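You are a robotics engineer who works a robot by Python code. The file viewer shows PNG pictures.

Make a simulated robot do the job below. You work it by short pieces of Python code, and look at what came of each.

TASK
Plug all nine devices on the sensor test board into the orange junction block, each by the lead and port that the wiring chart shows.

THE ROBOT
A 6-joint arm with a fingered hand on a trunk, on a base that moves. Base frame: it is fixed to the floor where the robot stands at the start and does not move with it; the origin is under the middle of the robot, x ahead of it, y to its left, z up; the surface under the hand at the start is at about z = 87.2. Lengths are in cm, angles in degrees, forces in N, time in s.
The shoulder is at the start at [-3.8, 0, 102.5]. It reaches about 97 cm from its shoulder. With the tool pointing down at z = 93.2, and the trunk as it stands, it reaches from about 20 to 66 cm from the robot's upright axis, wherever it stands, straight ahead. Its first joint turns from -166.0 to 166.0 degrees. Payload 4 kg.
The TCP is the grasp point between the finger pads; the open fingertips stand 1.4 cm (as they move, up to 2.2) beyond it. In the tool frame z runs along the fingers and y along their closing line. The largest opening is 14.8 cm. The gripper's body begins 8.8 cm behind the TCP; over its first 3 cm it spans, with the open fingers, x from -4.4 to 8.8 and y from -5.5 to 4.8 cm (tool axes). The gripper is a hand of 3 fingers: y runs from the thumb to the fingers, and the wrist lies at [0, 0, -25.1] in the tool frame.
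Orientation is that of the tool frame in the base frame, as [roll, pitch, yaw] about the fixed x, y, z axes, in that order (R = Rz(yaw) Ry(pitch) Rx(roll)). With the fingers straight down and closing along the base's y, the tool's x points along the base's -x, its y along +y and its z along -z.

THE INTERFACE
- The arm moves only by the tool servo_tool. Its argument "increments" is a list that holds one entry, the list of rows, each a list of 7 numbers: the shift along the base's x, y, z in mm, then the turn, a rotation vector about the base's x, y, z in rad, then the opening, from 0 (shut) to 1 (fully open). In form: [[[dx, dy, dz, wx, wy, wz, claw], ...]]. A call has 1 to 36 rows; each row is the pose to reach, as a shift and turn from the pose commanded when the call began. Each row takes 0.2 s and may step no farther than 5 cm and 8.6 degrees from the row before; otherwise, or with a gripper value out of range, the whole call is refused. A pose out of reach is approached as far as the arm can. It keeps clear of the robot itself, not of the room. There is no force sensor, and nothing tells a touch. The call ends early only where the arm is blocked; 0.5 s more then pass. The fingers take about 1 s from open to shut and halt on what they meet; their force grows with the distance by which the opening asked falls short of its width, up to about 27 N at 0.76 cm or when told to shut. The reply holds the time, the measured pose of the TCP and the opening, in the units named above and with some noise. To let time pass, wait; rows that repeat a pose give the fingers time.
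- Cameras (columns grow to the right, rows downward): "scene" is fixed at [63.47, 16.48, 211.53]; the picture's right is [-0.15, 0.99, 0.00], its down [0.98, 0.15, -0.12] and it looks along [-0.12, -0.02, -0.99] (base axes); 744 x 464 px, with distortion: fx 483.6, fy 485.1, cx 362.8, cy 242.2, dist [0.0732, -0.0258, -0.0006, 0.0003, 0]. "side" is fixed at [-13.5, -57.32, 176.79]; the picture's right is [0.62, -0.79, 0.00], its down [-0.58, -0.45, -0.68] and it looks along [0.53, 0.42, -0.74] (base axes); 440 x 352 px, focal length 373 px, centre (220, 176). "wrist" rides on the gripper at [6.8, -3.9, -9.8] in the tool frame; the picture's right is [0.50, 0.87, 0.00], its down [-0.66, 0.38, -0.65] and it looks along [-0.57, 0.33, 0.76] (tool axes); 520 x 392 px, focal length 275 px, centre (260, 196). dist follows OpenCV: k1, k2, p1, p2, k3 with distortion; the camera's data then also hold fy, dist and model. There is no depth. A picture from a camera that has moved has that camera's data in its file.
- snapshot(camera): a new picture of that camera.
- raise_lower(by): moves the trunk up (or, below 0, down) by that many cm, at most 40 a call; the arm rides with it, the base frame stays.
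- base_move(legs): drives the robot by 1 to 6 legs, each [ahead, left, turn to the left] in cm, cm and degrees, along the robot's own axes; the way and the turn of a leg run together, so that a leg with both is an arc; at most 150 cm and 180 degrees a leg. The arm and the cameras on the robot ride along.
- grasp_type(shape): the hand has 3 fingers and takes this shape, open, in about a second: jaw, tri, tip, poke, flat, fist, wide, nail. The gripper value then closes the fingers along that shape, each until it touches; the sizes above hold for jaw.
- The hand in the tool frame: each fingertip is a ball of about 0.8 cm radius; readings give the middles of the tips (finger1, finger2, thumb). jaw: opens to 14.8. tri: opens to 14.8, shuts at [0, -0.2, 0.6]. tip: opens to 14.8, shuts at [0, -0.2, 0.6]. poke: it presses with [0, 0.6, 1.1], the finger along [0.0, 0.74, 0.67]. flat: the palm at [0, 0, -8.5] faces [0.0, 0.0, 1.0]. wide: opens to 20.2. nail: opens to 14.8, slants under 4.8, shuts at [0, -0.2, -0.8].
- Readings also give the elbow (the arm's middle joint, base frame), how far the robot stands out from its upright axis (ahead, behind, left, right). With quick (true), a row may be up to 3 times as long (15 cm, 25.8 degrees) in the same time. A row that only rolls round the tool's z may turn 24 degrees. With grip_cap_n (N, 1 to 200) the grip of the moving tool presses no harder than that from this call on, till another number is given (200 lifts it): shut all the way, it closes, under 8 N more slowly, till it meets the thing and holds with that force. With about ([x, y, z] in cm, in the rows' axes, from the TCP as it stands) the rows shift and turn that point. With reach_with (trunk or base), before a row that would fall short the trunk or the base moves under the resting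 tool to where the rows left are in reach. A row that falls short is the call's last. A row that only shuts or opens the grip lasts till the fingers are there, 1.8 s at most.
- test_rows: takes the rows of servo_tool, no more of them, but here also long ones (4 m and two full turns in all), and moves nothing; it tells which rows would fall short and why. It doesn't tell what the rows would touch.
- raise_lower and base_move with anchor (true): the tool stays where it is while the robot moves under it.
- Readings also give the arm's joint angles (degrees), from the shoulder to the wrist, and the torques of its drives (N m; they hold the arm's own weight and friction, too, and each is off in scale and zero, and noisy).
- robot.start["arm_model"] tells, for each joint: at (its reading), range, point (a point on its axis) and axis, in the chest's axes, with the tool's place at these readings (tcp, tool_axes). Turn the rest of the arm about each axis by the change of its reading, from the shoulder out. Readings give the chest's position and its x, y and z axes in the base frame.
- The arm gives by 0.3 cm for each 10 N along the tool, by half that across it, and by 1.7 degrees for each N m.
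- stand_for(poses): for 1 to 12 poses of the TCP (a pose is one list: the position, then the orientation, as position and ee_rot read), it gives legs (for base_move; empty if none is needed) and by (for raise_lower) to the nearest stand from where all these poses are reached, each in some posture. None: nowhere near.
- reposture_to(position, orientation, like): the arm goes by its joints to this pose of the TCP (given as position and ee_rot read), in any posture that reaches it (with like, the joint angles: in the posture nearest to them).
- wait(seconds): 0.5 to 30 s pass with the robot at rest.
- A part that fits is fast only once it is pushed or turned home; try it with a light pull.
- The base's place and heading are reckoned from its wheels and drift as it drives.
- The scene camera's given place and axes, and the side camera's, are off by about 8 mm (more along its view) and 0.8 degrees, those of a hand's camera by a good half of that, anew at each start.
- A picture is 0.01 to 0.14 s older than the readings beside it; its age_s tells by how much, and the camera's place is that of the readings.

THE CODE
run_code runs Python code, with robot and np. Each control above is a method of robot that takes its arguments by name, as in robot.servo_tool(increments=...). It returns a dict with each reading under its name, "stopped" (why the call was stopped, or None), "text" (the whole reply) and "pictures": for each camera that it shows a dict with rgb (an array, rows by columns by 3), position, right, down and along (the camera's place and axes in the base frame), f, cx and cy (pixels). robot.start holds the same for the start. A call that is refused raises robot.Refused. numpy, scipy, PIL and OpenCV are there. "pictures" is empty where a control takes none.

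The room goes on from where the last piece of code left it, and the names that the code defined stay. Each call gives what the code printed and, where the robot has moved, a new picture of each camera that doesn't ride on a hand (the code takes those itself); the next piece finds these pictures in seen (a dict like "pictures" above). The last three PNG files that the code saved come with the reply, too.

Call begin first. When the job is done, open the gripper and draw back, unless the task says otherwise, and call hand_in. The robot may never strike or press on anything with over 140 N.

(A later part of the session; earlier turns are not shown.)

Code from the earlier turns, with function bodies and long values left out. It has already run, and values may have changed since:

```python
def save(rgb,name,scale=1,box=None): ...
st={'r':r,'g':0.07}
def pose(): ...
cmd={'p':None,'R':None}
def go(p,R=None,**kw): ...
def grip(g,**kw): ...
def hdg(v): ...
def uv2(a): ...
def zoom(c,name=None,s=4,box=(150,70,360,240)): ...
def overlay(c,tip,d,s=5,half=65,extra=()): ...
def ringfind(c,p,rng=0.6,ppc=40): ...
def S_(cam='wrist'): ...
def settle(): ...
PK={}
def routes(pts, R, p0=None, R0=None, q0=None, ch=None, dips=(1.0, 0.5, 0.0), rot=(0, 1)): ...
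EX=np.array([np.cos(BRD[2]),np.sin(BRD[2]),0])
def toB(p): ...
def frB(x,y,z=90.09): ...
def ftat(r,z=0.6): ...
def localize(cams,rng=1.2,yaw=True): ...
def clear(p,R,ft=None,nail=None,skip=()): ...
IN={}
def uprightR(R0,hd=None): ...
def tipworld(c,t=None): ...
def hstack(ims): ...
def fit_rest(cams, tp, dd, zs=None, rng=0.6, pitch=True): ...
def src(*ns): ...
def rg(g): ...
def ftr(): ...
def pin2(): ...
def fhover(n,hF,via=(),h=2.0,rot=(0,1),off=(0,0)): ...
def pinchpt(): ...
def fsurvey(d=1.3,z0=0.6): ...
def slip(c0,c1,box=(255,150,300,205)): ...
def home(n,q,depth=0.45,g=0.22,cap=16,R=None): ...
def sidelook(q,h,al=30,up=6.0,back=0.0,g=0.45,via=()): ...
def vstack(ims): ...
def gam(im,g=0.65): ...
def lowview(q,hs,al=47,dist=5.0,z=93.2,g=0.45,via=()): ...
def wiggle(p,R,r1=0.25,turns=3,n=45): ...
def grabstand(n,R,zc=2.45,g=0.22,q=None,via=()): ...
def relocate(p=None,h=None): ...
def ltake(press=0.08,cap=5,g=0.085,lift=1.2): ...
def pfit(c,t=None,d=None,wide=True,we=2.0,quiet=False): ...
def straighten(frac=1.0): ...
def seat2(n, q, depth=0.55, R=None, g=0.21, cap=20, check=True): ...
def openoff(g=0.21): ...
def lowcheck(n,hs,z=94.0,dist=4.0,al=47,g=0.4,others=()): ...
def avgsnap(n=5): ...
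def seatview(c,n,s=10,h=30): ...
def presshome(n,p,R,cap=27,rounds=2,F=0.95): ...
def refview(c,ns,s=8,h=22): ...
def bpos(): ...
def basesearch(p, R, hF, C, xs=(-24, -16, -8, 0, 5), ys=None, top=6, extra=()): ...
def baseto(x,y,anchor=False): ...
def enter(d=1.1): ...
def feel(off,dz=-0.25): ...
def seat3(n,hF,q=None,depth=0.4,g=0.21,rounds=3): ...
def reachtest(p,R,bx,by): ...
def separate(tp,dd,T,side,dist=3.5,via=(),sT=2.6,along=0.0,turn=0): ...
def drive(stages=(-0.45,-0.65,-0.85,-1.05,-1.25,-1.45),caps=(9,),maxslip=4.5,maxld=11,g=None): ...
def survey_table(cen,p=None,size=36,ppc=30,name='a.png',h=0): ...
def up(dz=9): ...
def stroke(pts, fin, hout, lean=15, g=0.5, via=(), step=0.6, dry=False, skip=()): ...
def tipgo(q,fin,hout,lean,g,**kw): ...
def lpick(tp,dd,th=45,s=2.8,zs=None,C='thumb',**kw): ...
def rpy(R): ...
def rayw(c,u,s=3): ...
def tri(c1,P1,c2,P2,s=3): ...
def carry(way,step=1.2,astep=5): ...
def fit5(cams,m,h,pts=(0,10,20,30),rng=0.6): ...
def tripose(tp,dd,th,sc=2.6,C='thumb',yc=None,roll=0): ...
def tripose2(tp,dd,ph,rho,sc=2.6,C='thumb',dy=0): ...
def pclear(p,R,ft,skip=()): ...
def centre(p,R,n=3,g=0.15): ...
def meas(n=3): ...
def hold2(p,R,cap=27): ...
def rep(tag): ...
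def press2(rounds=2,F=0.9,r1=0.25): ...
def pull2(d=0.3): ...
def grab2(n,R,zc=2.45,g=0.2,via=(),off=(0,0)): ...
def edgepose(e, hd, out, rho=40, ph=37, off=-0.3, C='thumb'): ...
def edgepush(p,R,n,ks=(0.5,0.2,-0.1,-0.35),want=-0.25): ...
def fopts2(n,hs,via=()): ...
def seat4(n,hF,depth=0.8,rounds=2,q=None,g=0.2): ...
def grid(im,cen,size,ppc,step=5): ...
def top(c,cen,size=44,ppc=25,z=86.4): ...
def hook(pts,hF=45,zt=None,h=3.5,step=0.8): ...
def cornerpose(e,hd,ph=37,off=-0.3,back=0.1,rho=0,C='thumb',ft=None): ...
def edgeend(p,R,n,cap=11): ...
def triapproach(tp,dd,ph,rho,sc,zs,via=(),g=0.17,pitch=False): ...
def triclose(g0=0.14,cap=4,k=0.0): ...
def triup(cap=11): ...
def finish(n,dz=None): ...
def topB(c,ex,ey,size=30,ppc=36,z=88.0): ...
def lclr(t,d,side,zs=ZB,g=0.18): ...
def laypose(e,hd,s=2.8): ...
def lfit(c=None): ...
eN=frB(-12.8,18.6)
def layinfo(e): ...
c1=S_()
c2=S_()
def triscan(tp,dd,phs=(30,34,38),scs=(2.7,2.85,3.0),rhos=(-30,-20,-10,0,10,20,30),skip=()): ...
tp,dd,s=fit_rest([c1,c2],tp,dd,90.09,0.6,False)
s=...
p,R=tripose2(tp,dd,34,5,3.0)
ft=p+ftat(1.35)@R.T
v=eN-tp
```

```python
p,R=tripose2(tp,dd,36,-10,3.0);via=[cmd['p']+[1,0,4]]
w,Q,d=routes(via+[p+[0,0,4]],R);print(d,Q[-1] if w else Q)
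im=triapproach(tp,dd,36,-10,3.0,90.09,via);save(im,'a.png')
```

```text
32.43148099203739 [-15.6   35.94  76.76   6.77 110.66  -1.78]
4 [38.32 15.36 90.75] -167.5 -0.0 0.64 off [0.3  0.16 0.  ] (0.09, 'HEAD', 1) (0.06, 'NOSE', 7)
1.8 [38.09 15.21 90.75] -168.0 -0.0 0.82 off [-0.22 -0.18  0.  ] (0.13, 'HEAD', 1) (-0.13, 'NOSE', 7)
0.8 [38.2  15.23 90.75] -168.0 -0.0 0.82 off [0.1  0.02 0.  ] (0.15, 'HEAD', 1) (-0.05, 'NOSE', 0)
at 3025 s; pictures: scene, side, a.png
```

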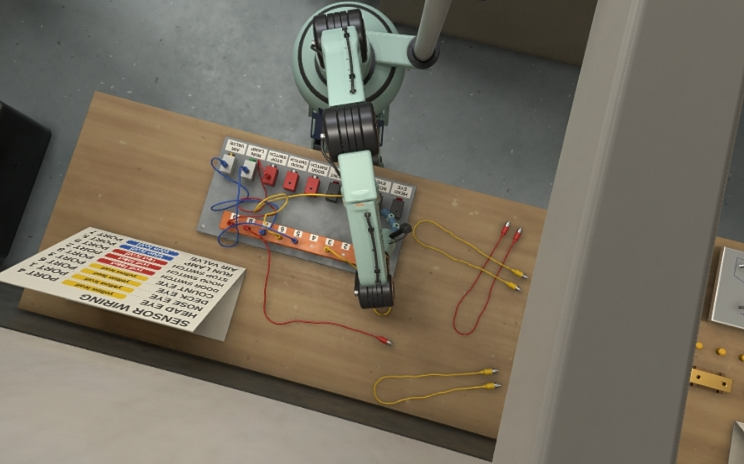

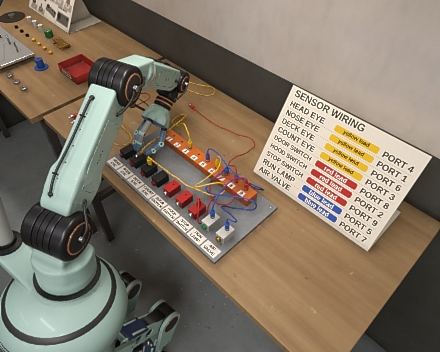

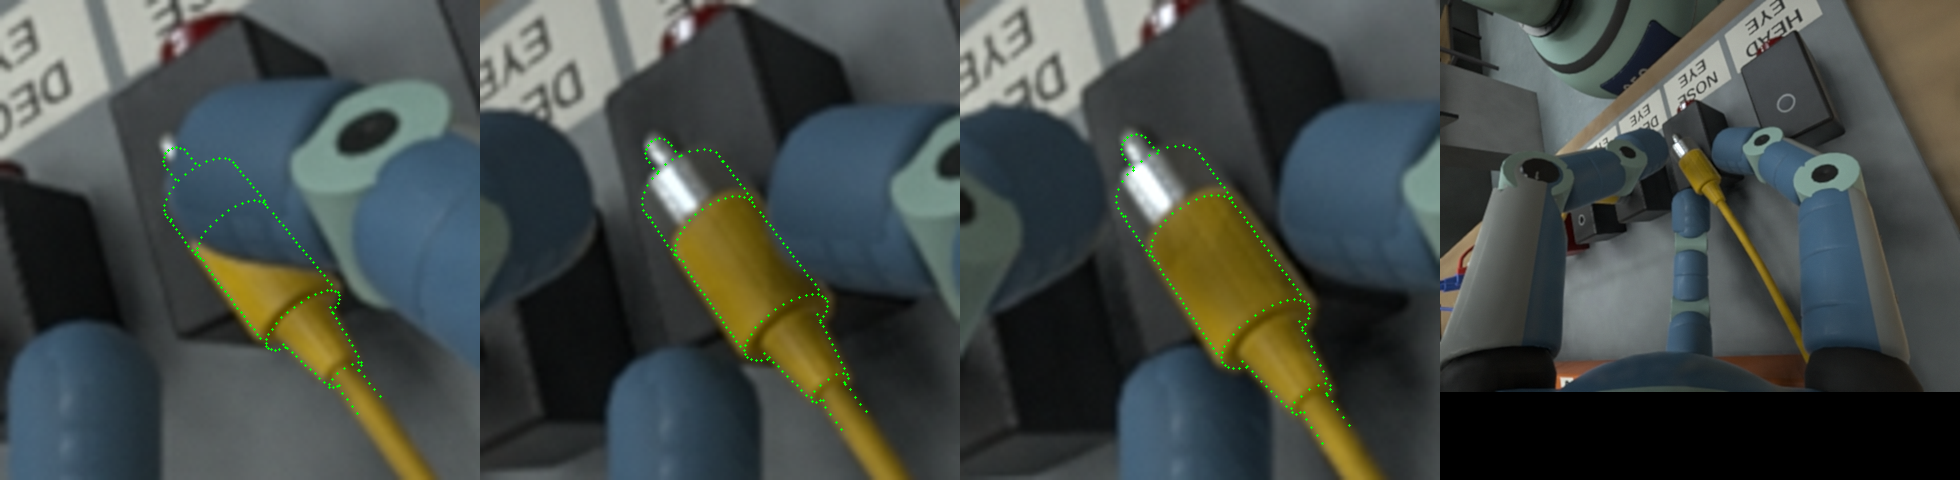

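```python
im=triclose();save(im,'a.png');print(pin2(),ftr())
```

```text
load [1.7 1.3] err [ 0.03  0.11 -0.01]
fit [ 0.18 -1.63  3.1 ] s 3.49 off -0.70 skew 11 gap 2.56 F 1.45 phi 33 sc 0.67 [1.21 1.79 1.69]
[[1.04, 0.62, 0.49], [-1.49, 0.99, 0.58], [0.0, -1.69, 0.48]]
s 3.49 off -0.70 skew 11 gap 2.56 F 1.45 phi 33 [1.21 1.79 1.69]
at 3028 s; pictures: scene, side, a.png
```

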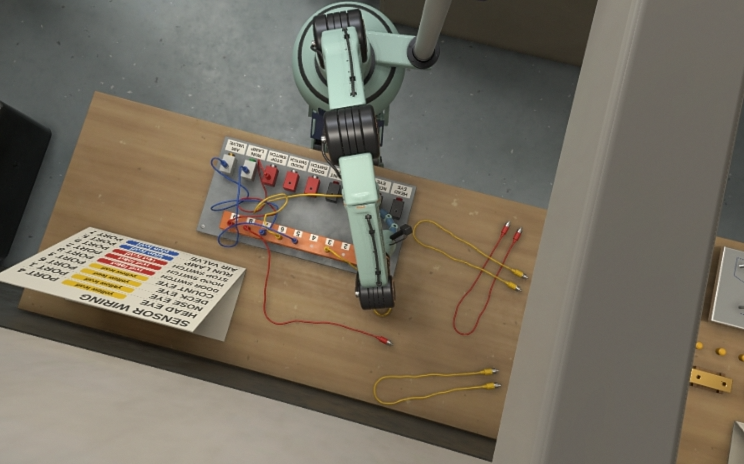

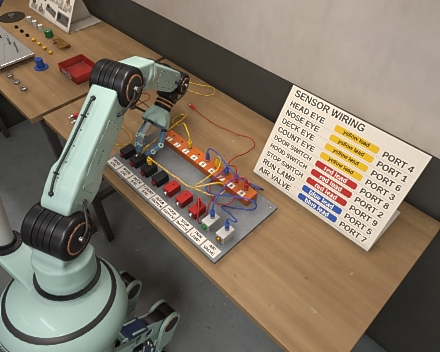

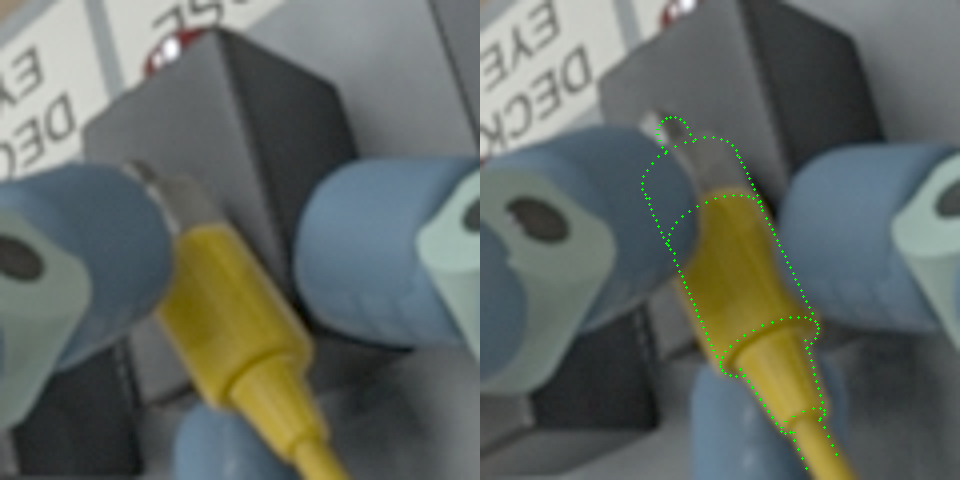

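```python
im=triup();save(im,'a.png');print(pin2(),ftr())
```

```text
fit [-0.07 -0.93  3.38] s 3.34 off -0.70 skew 7 gap 2.27 F 1.27 phi 17 sc 0.55 [0.99 1.62 1.37]
fit [-0.03 -0.84  3.43] s 3.25 off -0.80 skew 5 gap 1.99 F 1.05 phi 13 sc 0.65 [0.91 1.42 1.24]
[[0.77, 0.49, 0.4], [-1.2, 0.75, 0.46], [0.03, -1.24, 0.51]]
s 3.25 off -0.80 skew 5 gap 1.99 F 1.05 phi 13 [0.91 1.42 1.24]
at 3032 s; pictures: scene, side, a.png
```

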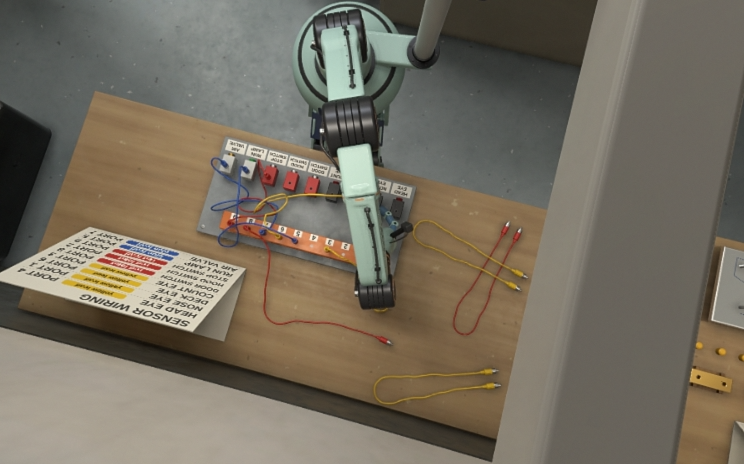

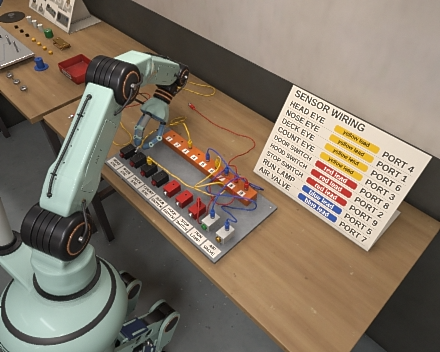

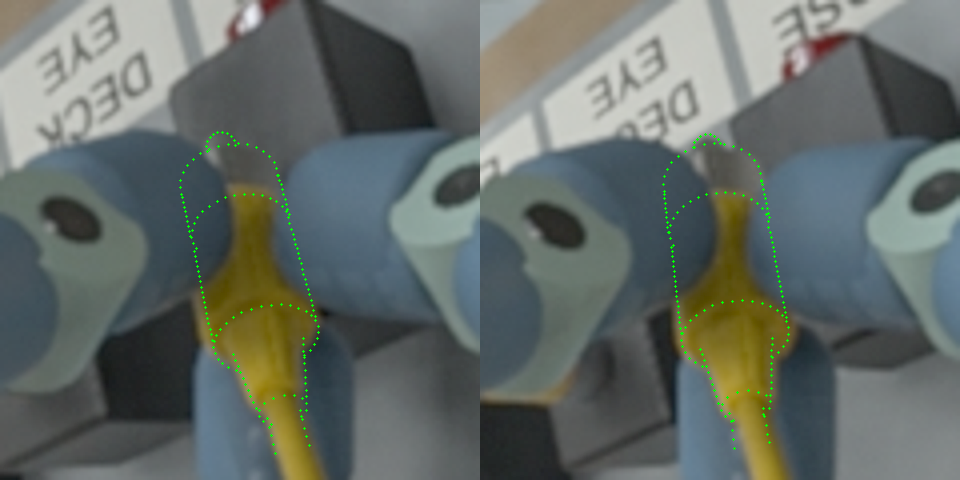

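```python
via=[cmd['p']+[1,0,4],frB(-12,8,100)]
fopts2('COUNT',(172,190,210,232,250,292),via)
```

```text
172 cam 109 (1.16, 'COUNT') (1.68, 'DECK', 3) (1.28, 'DECK', 3) (-25, array([-11., -16., 132., -16.,  44.,  29.]))
190 cam 127 (1.16, 'COUNT') (1.27, 'DECK', 3) (0.46, 'DECK', 3) (-7, array([ -8., -17., 134.,  -9.,  40.,   3.]))
210 cam 147 (1.16, 'COUNT') (1.63, 'DECK', 3) (0.71, 'DECK', 2) (13, array([ -3., -18., 134.,   1.,  39., -28.]))
232 cam 169 (1.16, 'COUNT') (2.46, 'DECK', 2) (1.91, 'DECK', 1) (35, array([  2., -17., 133.,  11.,  42., -62.]))
250 cam -173 (1.16, 'COUNT') (3.25, 'DECK', 1) (2.91, 'DECK', 1) (53, array([  5., -15., 132.,  16.,  46., -86.]))
292 cam -131 (1.16, 'COUNT') (2.47, 'DECK', 9) (2.01, 'DECK', 9) (95, array([   8.,   -9.,  126.,   18.,   56., -130.]))
at 3032 s; pictures: none, as the robot has not moved
```

```python
im=fhover('COUNT',228,via,h=3.2);save(im,'a.png');print(pin2(),ftr())
```

```text
fit [-0.09 -0.81  3.36] s 3.22 off -0.76 skew 6 gap 1.93 F 1.12 phi 13 sc 0.65 [0.85 1.4  1.29]
board shift [-0.03 -0.02] yaw 0.00 n 7 res med 0.06 max 0.13
socket [-0.02 -0.01  0.  ] 1.48
(1.42, 'COUNT', 14)
s 3.22 off -0.76 skew 6 gap 1.93 F 1.12 phi 13 [0.85 1.4  1.29]
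at 3037 s; pictures: scene, side, a.png
```

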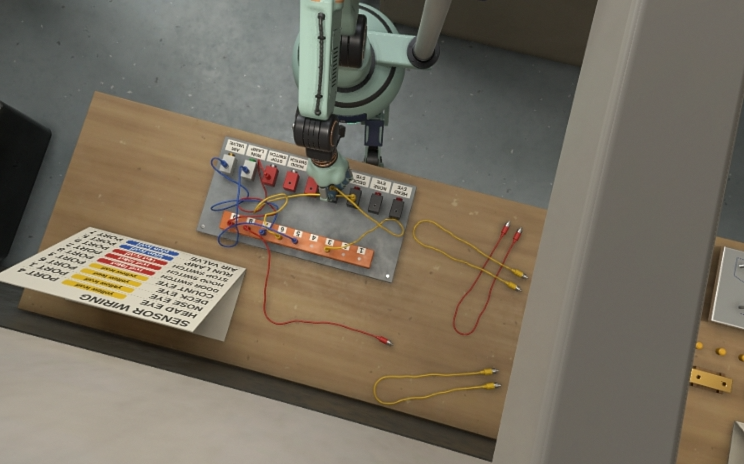

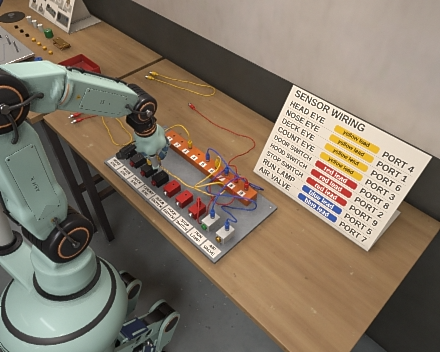

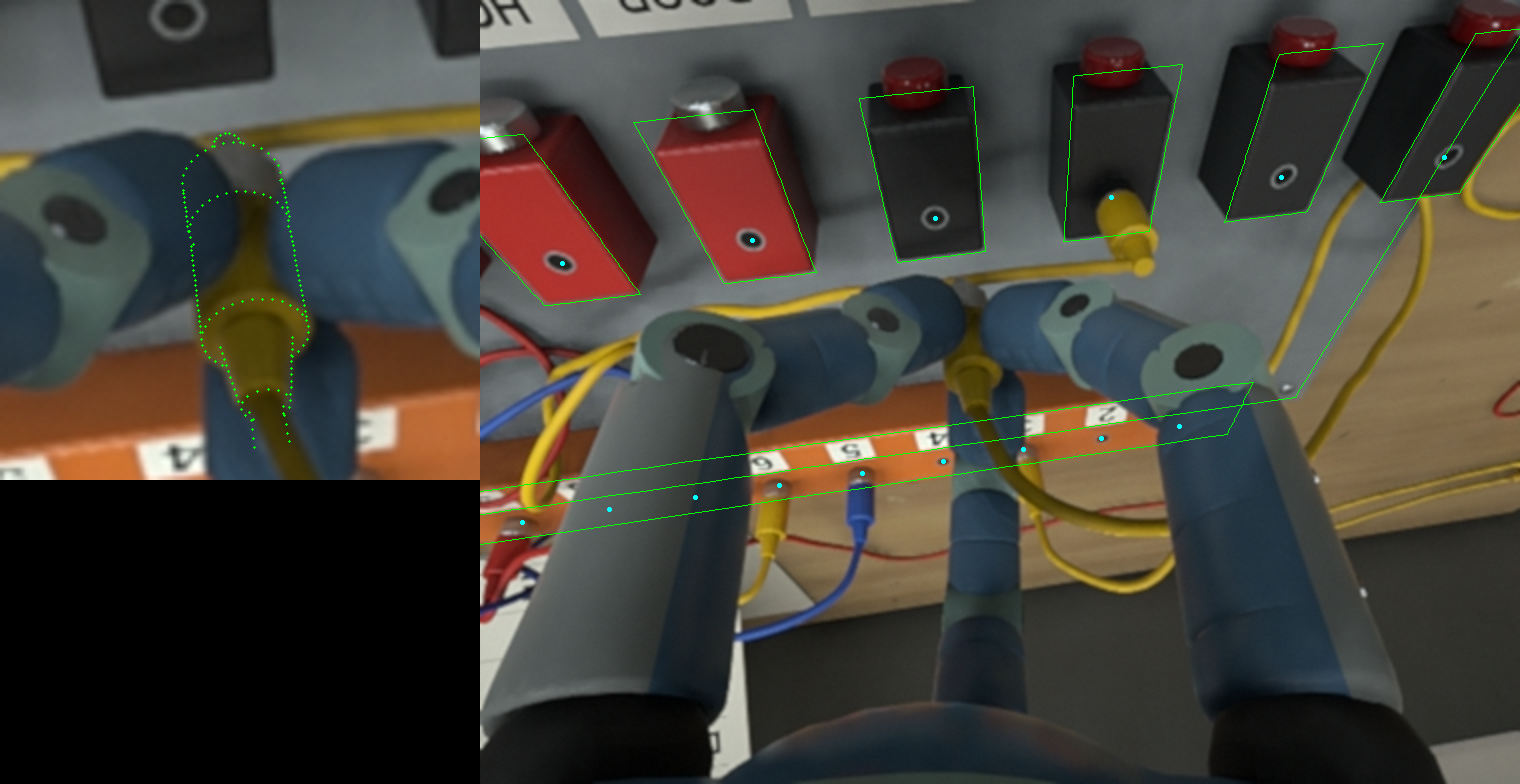

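```python
R=IN['R'];p0=IN['q']-R@PK['htp'];ims=[]
go(p0-1.1*EX+[0,0,3.2],R,step=0.6,hold=1)
for w in (p0-1.1*EX+[0,0,1.3],p0+[0,0,1.2]):
    go(w,R,step=0.4,hold=2);c=S_();i=pfit(c);ims.append(gam(zoom(c,s=3,box=(160,60,360,240))))
save(hstack(ims+[gam(i)]),'a.png')
```

```text
fit [-0.08 -0.69  3.36] s 3.18 off -0.75 skew 6 gap 1.93 F 1.15 phi 11 sc 0.65 [0.85 1.4  1.29]
fit [-0.08 -0.57  3.38] s 3.15 off -0.73 skew 6 gap 1.93 F 1.18 phi 9 sc 0.61 [0.85 1.4  1.29]
at 3041 s; pictures: scene, side, a.png
```

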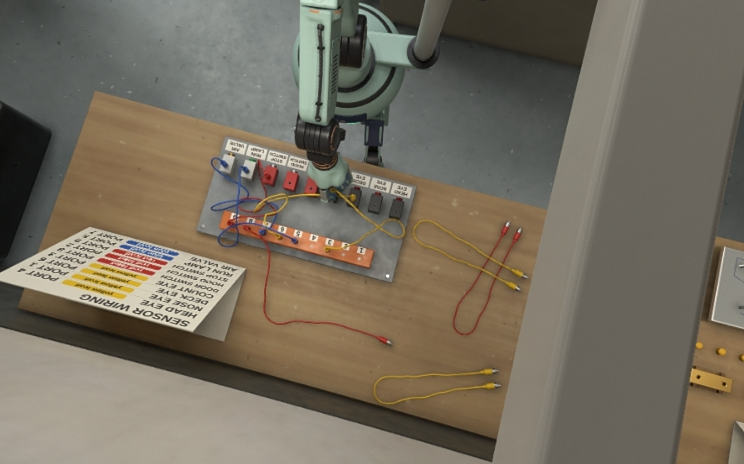

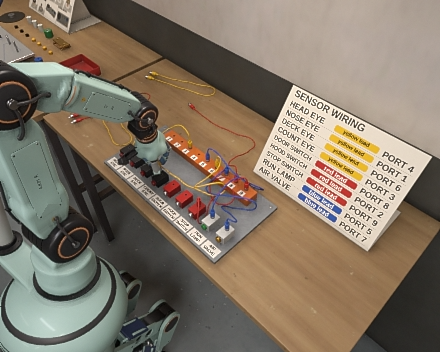

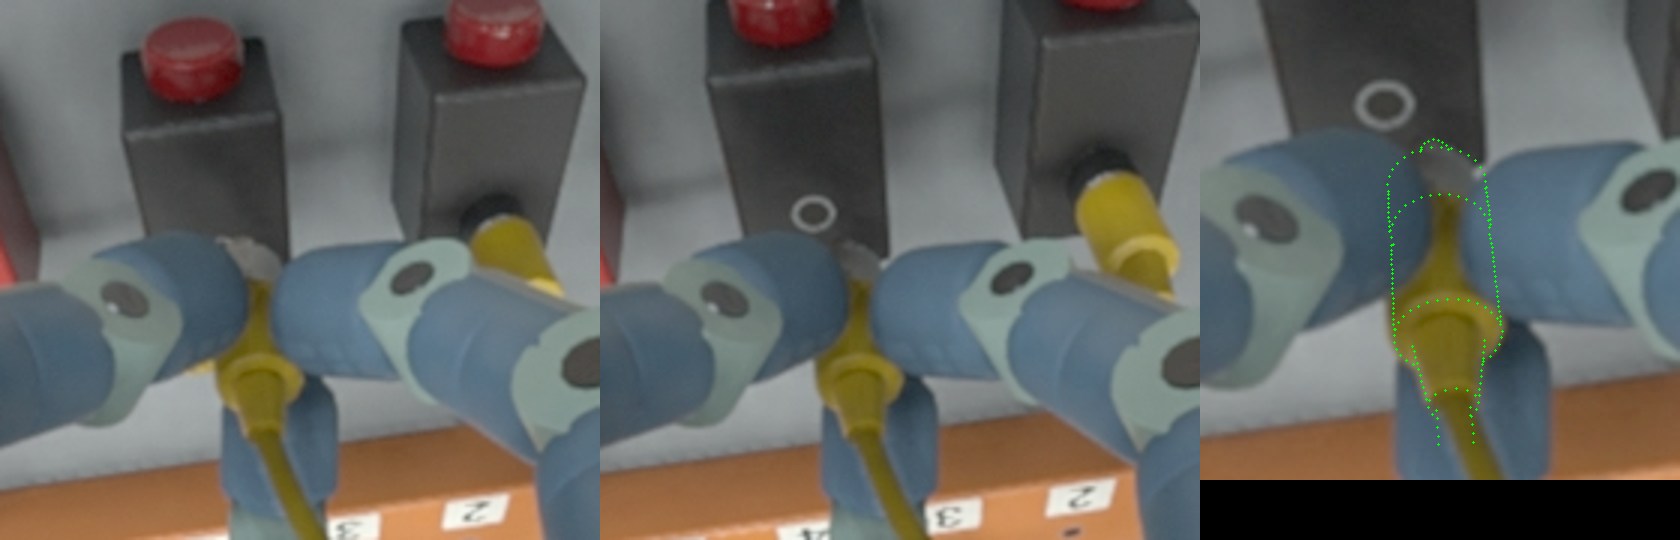

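```python
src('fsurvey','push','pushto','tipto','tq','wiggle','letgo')
im=enter(d=0.9);save(im,'a.png')
```

```text
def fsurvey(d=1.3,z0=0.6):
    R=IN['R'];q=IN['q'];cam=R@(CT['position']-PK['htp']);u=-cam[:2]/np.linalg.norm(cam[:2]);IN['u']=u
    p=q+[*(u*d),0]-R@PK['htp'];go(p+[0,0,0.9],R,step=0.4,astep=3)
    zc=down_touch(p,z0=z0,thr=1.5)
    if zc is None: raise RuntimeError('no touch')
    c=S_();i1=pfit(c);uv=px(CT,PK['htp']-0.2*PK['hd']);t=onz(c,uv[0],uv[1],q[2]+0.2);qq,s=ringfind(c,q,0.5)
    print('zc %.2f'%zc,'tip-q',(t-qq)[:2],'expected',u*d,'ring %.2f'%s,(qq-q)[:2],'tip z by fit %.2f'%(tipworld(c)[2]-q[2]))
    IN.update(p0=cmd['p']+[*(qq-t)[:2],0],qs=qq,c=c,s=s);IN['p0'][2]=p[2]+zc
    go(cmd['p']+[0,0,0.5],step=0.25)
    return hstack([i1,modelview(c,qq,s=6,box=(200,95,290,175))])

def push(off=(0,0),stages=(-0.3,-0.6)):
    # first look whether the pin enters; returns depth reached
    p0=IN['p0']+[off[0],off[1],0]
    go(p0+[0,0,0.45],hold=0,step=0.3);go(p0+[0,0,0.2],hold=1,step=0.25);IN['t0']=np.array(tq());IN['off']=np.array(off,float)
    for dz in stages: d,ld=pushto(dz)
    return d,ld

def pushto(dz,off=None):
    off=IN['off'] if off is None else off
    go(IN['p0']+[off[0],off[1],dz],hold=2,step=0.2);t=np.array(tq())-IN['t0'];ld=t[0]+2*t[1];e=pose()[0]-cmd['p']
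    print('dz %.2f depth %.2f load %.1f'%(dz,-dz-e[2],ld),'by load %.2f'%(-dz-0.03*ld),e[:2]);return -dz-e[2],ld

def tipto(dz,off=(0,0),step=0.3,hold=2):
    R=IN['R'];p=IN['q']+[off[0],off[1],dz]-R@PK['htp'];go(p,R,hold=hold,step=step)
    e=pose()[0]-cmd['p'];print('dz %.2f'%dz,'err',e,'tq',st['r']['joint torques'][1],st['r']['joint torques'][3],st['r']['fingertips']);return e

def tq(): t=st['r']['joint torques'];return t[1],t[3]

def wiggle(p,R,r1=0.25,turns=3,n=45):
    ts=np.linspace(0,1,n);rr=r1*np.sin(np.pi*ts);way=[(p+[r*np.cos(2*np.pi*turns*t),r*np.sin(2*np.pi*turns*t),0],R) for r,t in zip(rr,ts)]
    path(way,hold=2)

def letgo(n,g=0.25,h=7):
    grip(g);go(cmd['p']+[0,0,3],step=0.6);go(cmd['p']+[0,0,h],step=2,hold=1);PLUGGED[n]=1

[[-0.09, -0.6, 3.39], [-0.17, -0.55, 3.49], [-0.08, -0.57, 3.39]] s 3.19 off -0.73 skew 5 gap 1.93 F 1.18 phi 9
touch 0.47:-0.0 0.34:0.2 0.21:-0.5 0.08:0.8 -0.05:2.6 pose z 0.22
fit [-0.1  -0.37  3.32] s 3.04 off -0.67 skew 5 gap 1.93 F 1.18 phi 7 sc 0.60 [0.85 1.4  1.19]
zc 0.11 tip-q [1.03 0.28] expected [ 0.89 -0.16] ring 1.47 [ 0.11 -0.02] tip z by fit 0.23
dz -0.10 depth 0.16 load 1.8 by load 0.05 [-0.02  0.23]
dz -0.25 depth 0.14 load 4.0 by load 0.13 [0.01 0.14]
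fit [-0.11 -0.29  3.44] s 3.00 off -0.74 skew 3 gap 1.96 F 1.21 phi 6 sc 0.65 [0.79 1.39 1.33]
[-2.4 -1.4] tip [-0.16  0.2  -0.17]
at 3050 s; pictures: scene, side, a.png
```

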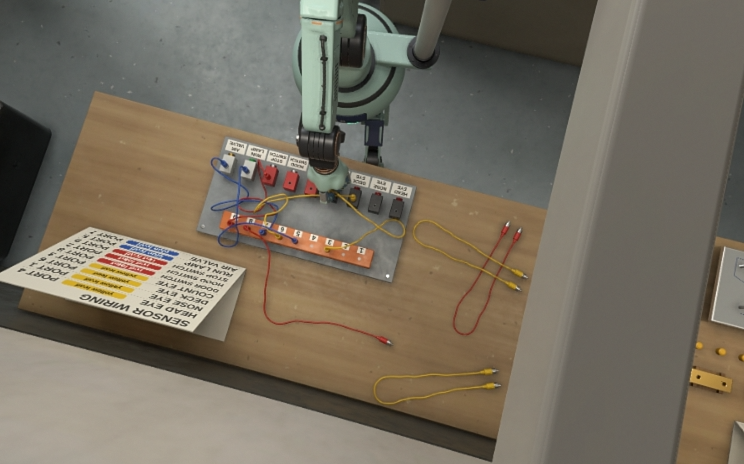

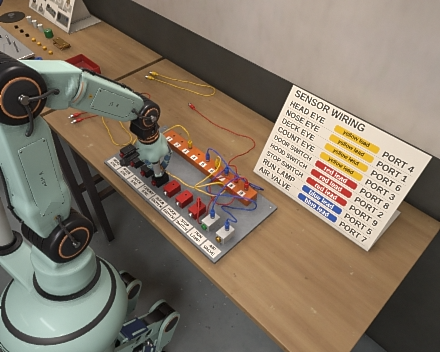

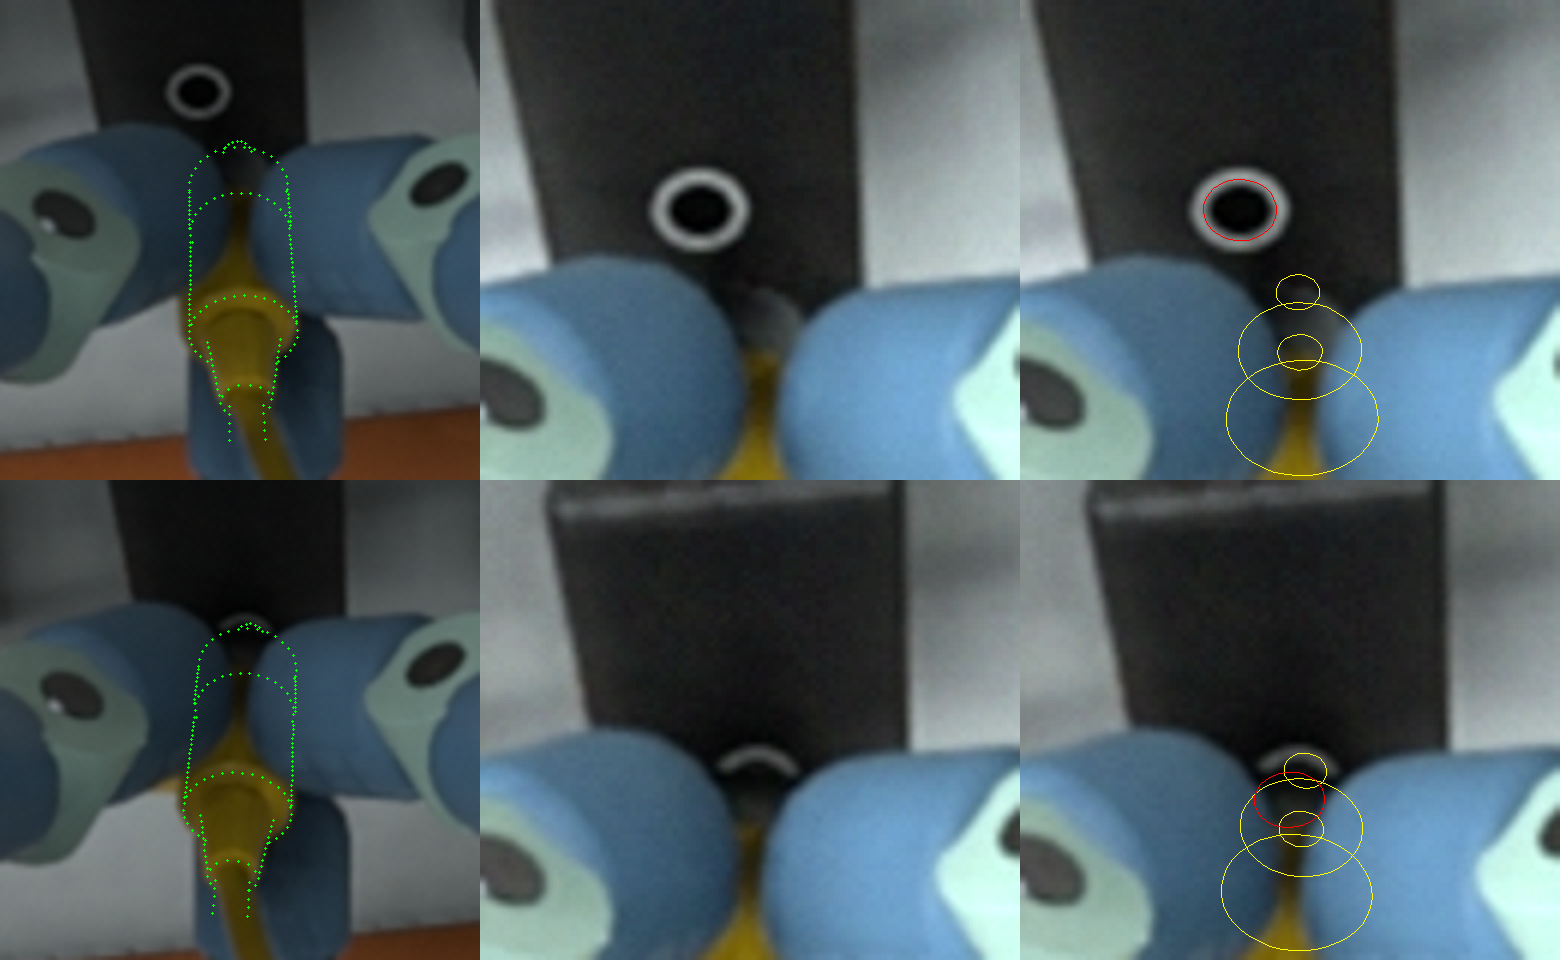

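```python
go(cmd['p']+[0,0,0.6],step=0.25,hold=1)
ts=[];ds=[]
for i in range(3): pfit(S_(),quiet=True);ts.append(PK['htp']);ds.append(PK['hd'])
PK['htp']=np.mean(ts,0);PK['hd']=np.mean(ds,0)/np.linalg.norm(np.mean(ds,0));print(np.array(ts).round(2).tolist(),pin2(),cmd['R']@PK['hd'])
c=avgsnap(3);q,s=ringfind(c,IN['qs'],0.5);print(q-IN['qs'],s)
IN['R']=uprightR(cmd['R']);IN['q']=IN['qs'].copy()
im=enter(d=1.0);save(im,'a.png')
```

```text
[[0.09, -0.53, 3.57], [0.09, -0.54, 3.57], [0.08, -0.53, 3.58]] s 3.21 off -0.76 skew 8 gap 1.96 F 1.18 phi 11 [-0.03  0.08 -1.  ]
[-0.03 -0.09  0.  ] 0.8696857690811157
[[0.08, -0.53, 3.57], [0.03, -0.51, 3.56], [0.07, -0.56, 3.57]] s 3.21 off -0.76 skew 7 gap 1.96 F 1.18 phi 10
touch 0.47:-0.5 0.34:-0.4 0.21:-0.1 0.08:0.2 -0.05:1.4 -0.18:2.9 pose z -0.09
fit [-0.25 -0.35  3.61] s 3.18 off -0.75 skew 1 gap 1.95 F 1.21 phi 4 sc 0.59 [0.77 1.39 1.33]
zc -0.01 tip-q [1.24 0.05] expected [ 0.97 -0.24] ring 1.41 [-0.05 -0.02] tip z by fit -0.10
dz -0.10 depth 0.18 load 1.0 by load 0.07 [0.05 0.22]
dz -0.25 depth 0.16 load 3.8 by load 0.14 [-0.03  0.33]
fit [-0.26 -0.28  3.62] s 3.18 off -0.78 skew 1 gap 1.94 F 1.20 phi 3 sc 0.67 [0.77 1.39 1.33]
[-0.2 -0.4] tip [ 0.08  0.06 -0.16]
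at 3061 s; pictures: scene, side, a.png
```

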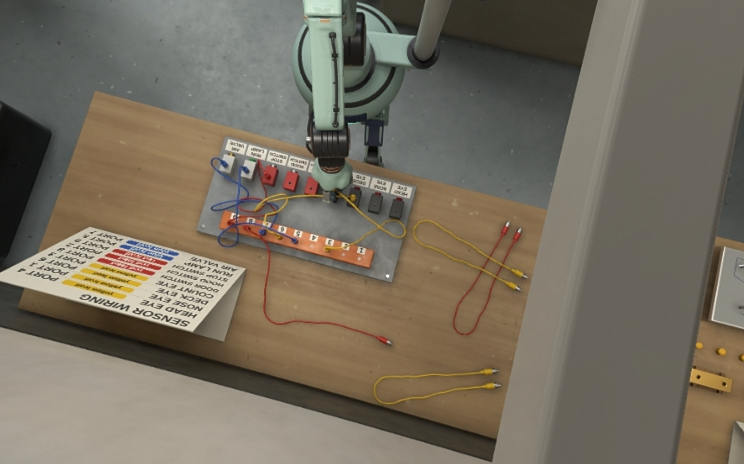

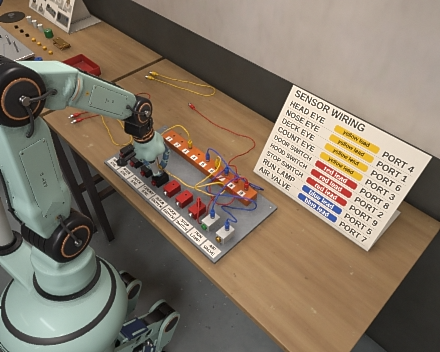

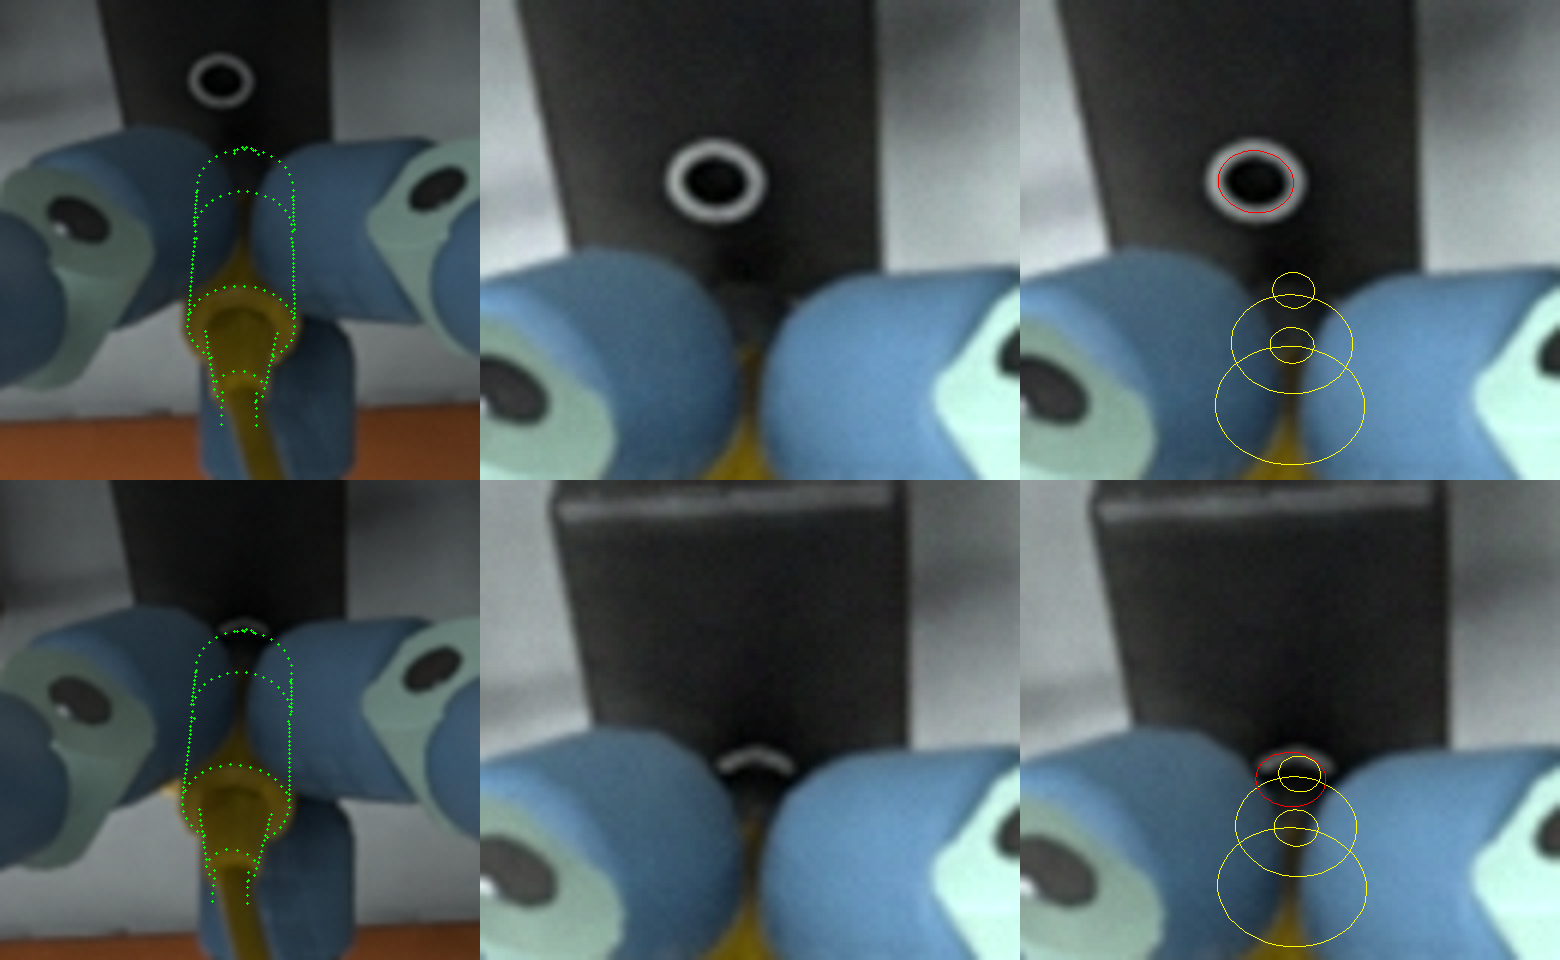

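```python
straighten(0.9);c=S_();i1=pfit(c);print(cmd['R']@PK['hd'],tipworld(c)-IN['qs'])
im=drive(stages=(-0.3,-0.45,-0.65),caps=(16,),maxld=11);save(hstack([gam(i1),im]),'a.png')
```

```text
straighten 6.4 deg
fit [ 0.05 -0.46  3.6 ] s 3.16 off -0.75 skew 4 gap 1.96 F 1.12 phi 10 sc 0.66 [0.77 1.39 1.28]
[-0.1   0.02 -1.  ] [-0.31  0.14 -0.14]
fit [ 0.06 -0.47  3.57] s 3.17 off -0.70 skew 8 gap 1.82 F 1.08 phi 11 sc 0.66 [0.63 1.36 1.17]
dz -0.30 depth 0.30 load 0.5 by load 0.28 [-0.06  0.2 ]
    slip [-0.2  0.4] s 3.09 off -0.80 skew 3 gap 1.79 F 1.16 phi 8 [0.63 1.39 1.17] clr 1.98 tip [-0.09  0.06 -0.13]
dz -0.45 depth 0.38 load 2.3 by load 0.38 [0.  0.4]
    slip [-1.2  0.8] s 3.17 off -0.83 skew -0 gap 1.82 F 1.14 phi 10 [0.59 1.39 1.17] clr 1.89 tip [-0.17  0.01 -0.12]
dz -0.65 depth 0.39 load 5.8 by load 0.48 [-0.04  0.4 ]
    slip [-1.6  1.4] s 3.14 off -0.83 skew -0 gap 1.82 F 1.13 phi 10 [0.59 1.39 1.17] clr 1.89 tip [-0.14  0.1  -0.4 ]
at 3066 s; pictures: scene, side, a.png
```

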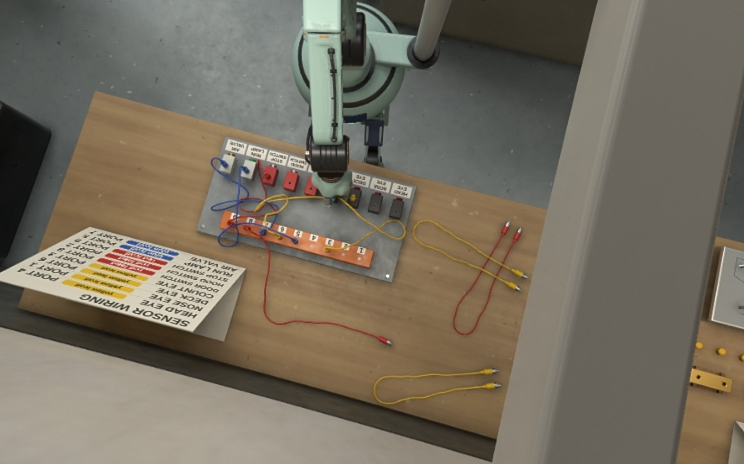

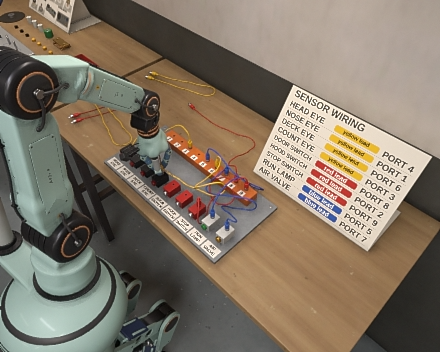

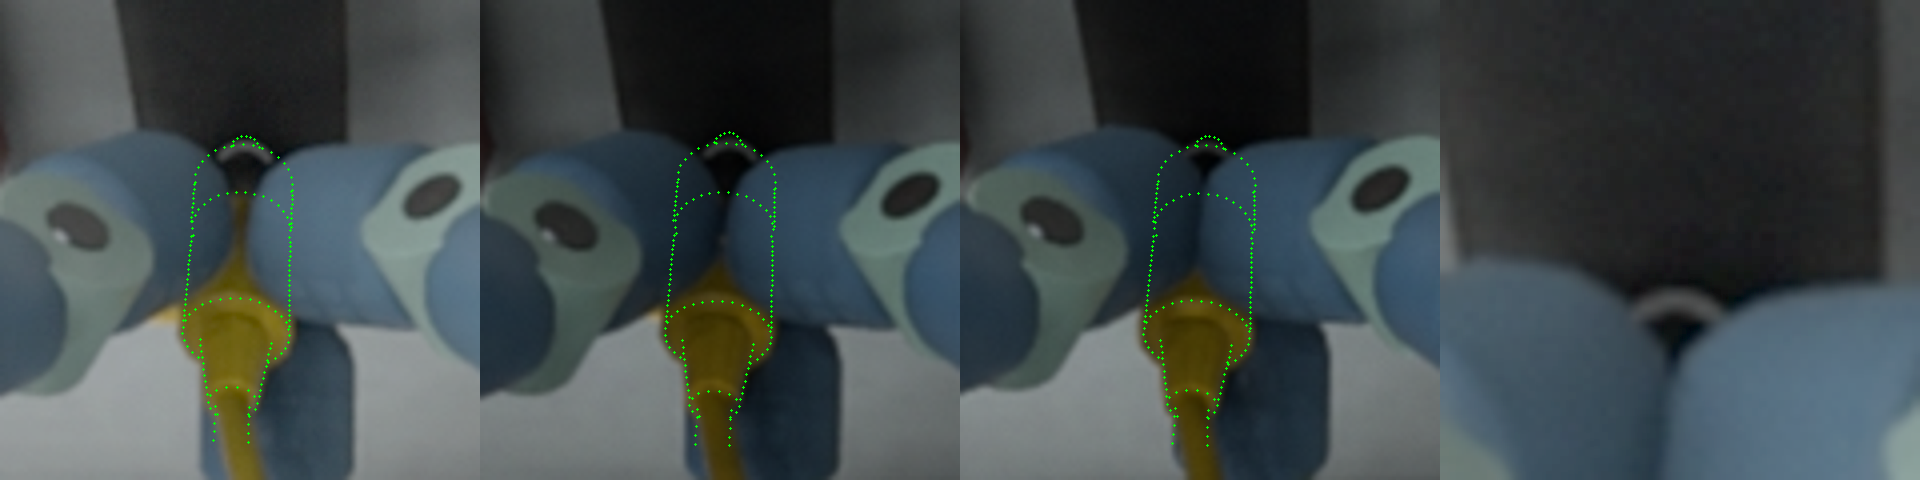

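```python
def circ(ft):
    A=2*(ft[1:,:2]-ft[0,:2]);b=(ft[1:,:2]**2).sum(1)-(ft[0,:2]**2).sum();c=np.linalg.solve(A,b);return np.r_[c,ft[:,2].mean()],np.linalg.norm(ft[0,:2]-c)
def leaninfo(n=4):
    out=[]
    for i in range(n):
        c=S_();p,R=pose();cc,r=circ(np.array(st['r']['fingertips']));q,s=ringfind(c,IN['qs'],0.3);out.append(np.r_[p+R@cc-IN['qs'],r,(q-IN['qs'])[:2],s])
    o=np.mean(out,0);print('tripod centre - socket',o[:3],'r %.2f'%o[3],'ring shift',o[4:6],'%.2f'%o[6],'tool z',cmd['R'][:,2]);return o
o=leaninfo()
```

```text
tripod centre - socket [0.25 0.04 2.81] r 1.19 ring shift [-0.31  0.12] 0.84 tool z [ 0.07 -0.02 -1.  ]
at 3066 s; pictures: none, as the robot has not moved
```

```python
IN['off']=np.array([-0.12,-0.03])
im=drive(stages=(-0.8,-1.0,-1.2,-1.4),caps=(20,),maxld=17);save(im,'a.png');o=leaninfo()
```

```text
fit [-0.16 -0.35  3.24] s 2.85 off -1.16 skew 1 gap 0.97 F 1.09 phi 17 sc 0.69 [0.22 0.74 0.95]
dz -0.80 depth 0.79 load -2.7 by load 0.88 [-0.11  0.27]
    slip [ 3.4 -8.6] s 1.71 off -1.21 skew 2 gap 1.12 F 0.40 phi 11 [0.85 0.57 1.02] clr 1.44 tip [-0.69  0.04  0.46]
tripod centre - socket [-0.48  0.27  2.31] r 0.80 ring shift [-0.31  0.27] 0.43 tool z [ 0.07 -0.02 -1.  ]
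at 3068 s; pictures: scene, side, a.png
```

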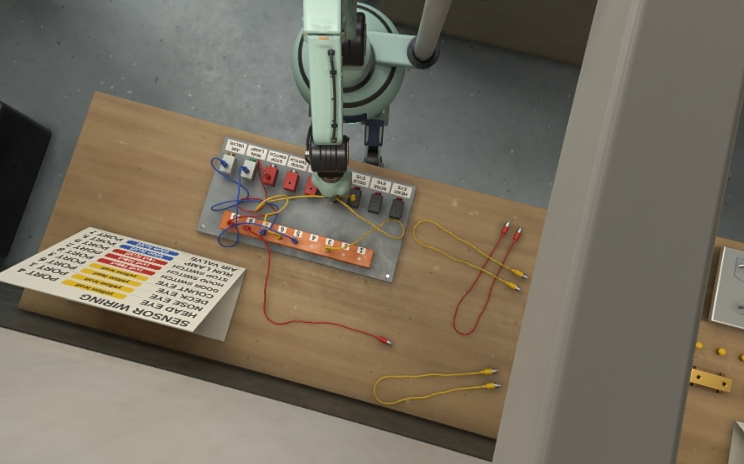

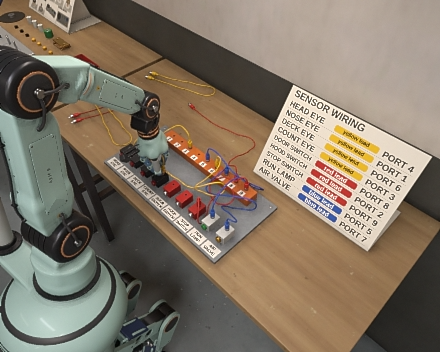

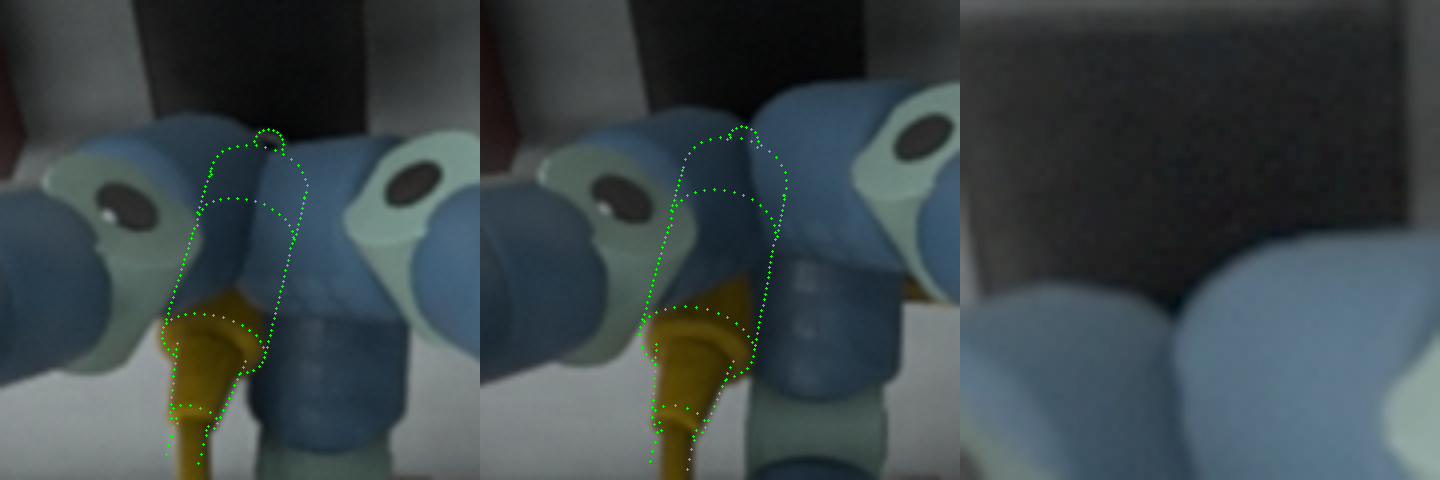

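```python
grip(0.2,grip_cap_n=5);c=avgsnap(3);print(ftr())
save(hstack([gam(zoom(c,s=6,box=(190,90,310,220)),0.6),c['rgb']]),'a.png')
```

```text
[2.19 2.37 2.32]
at 3069 s; pictures: scene, side, a.png
```

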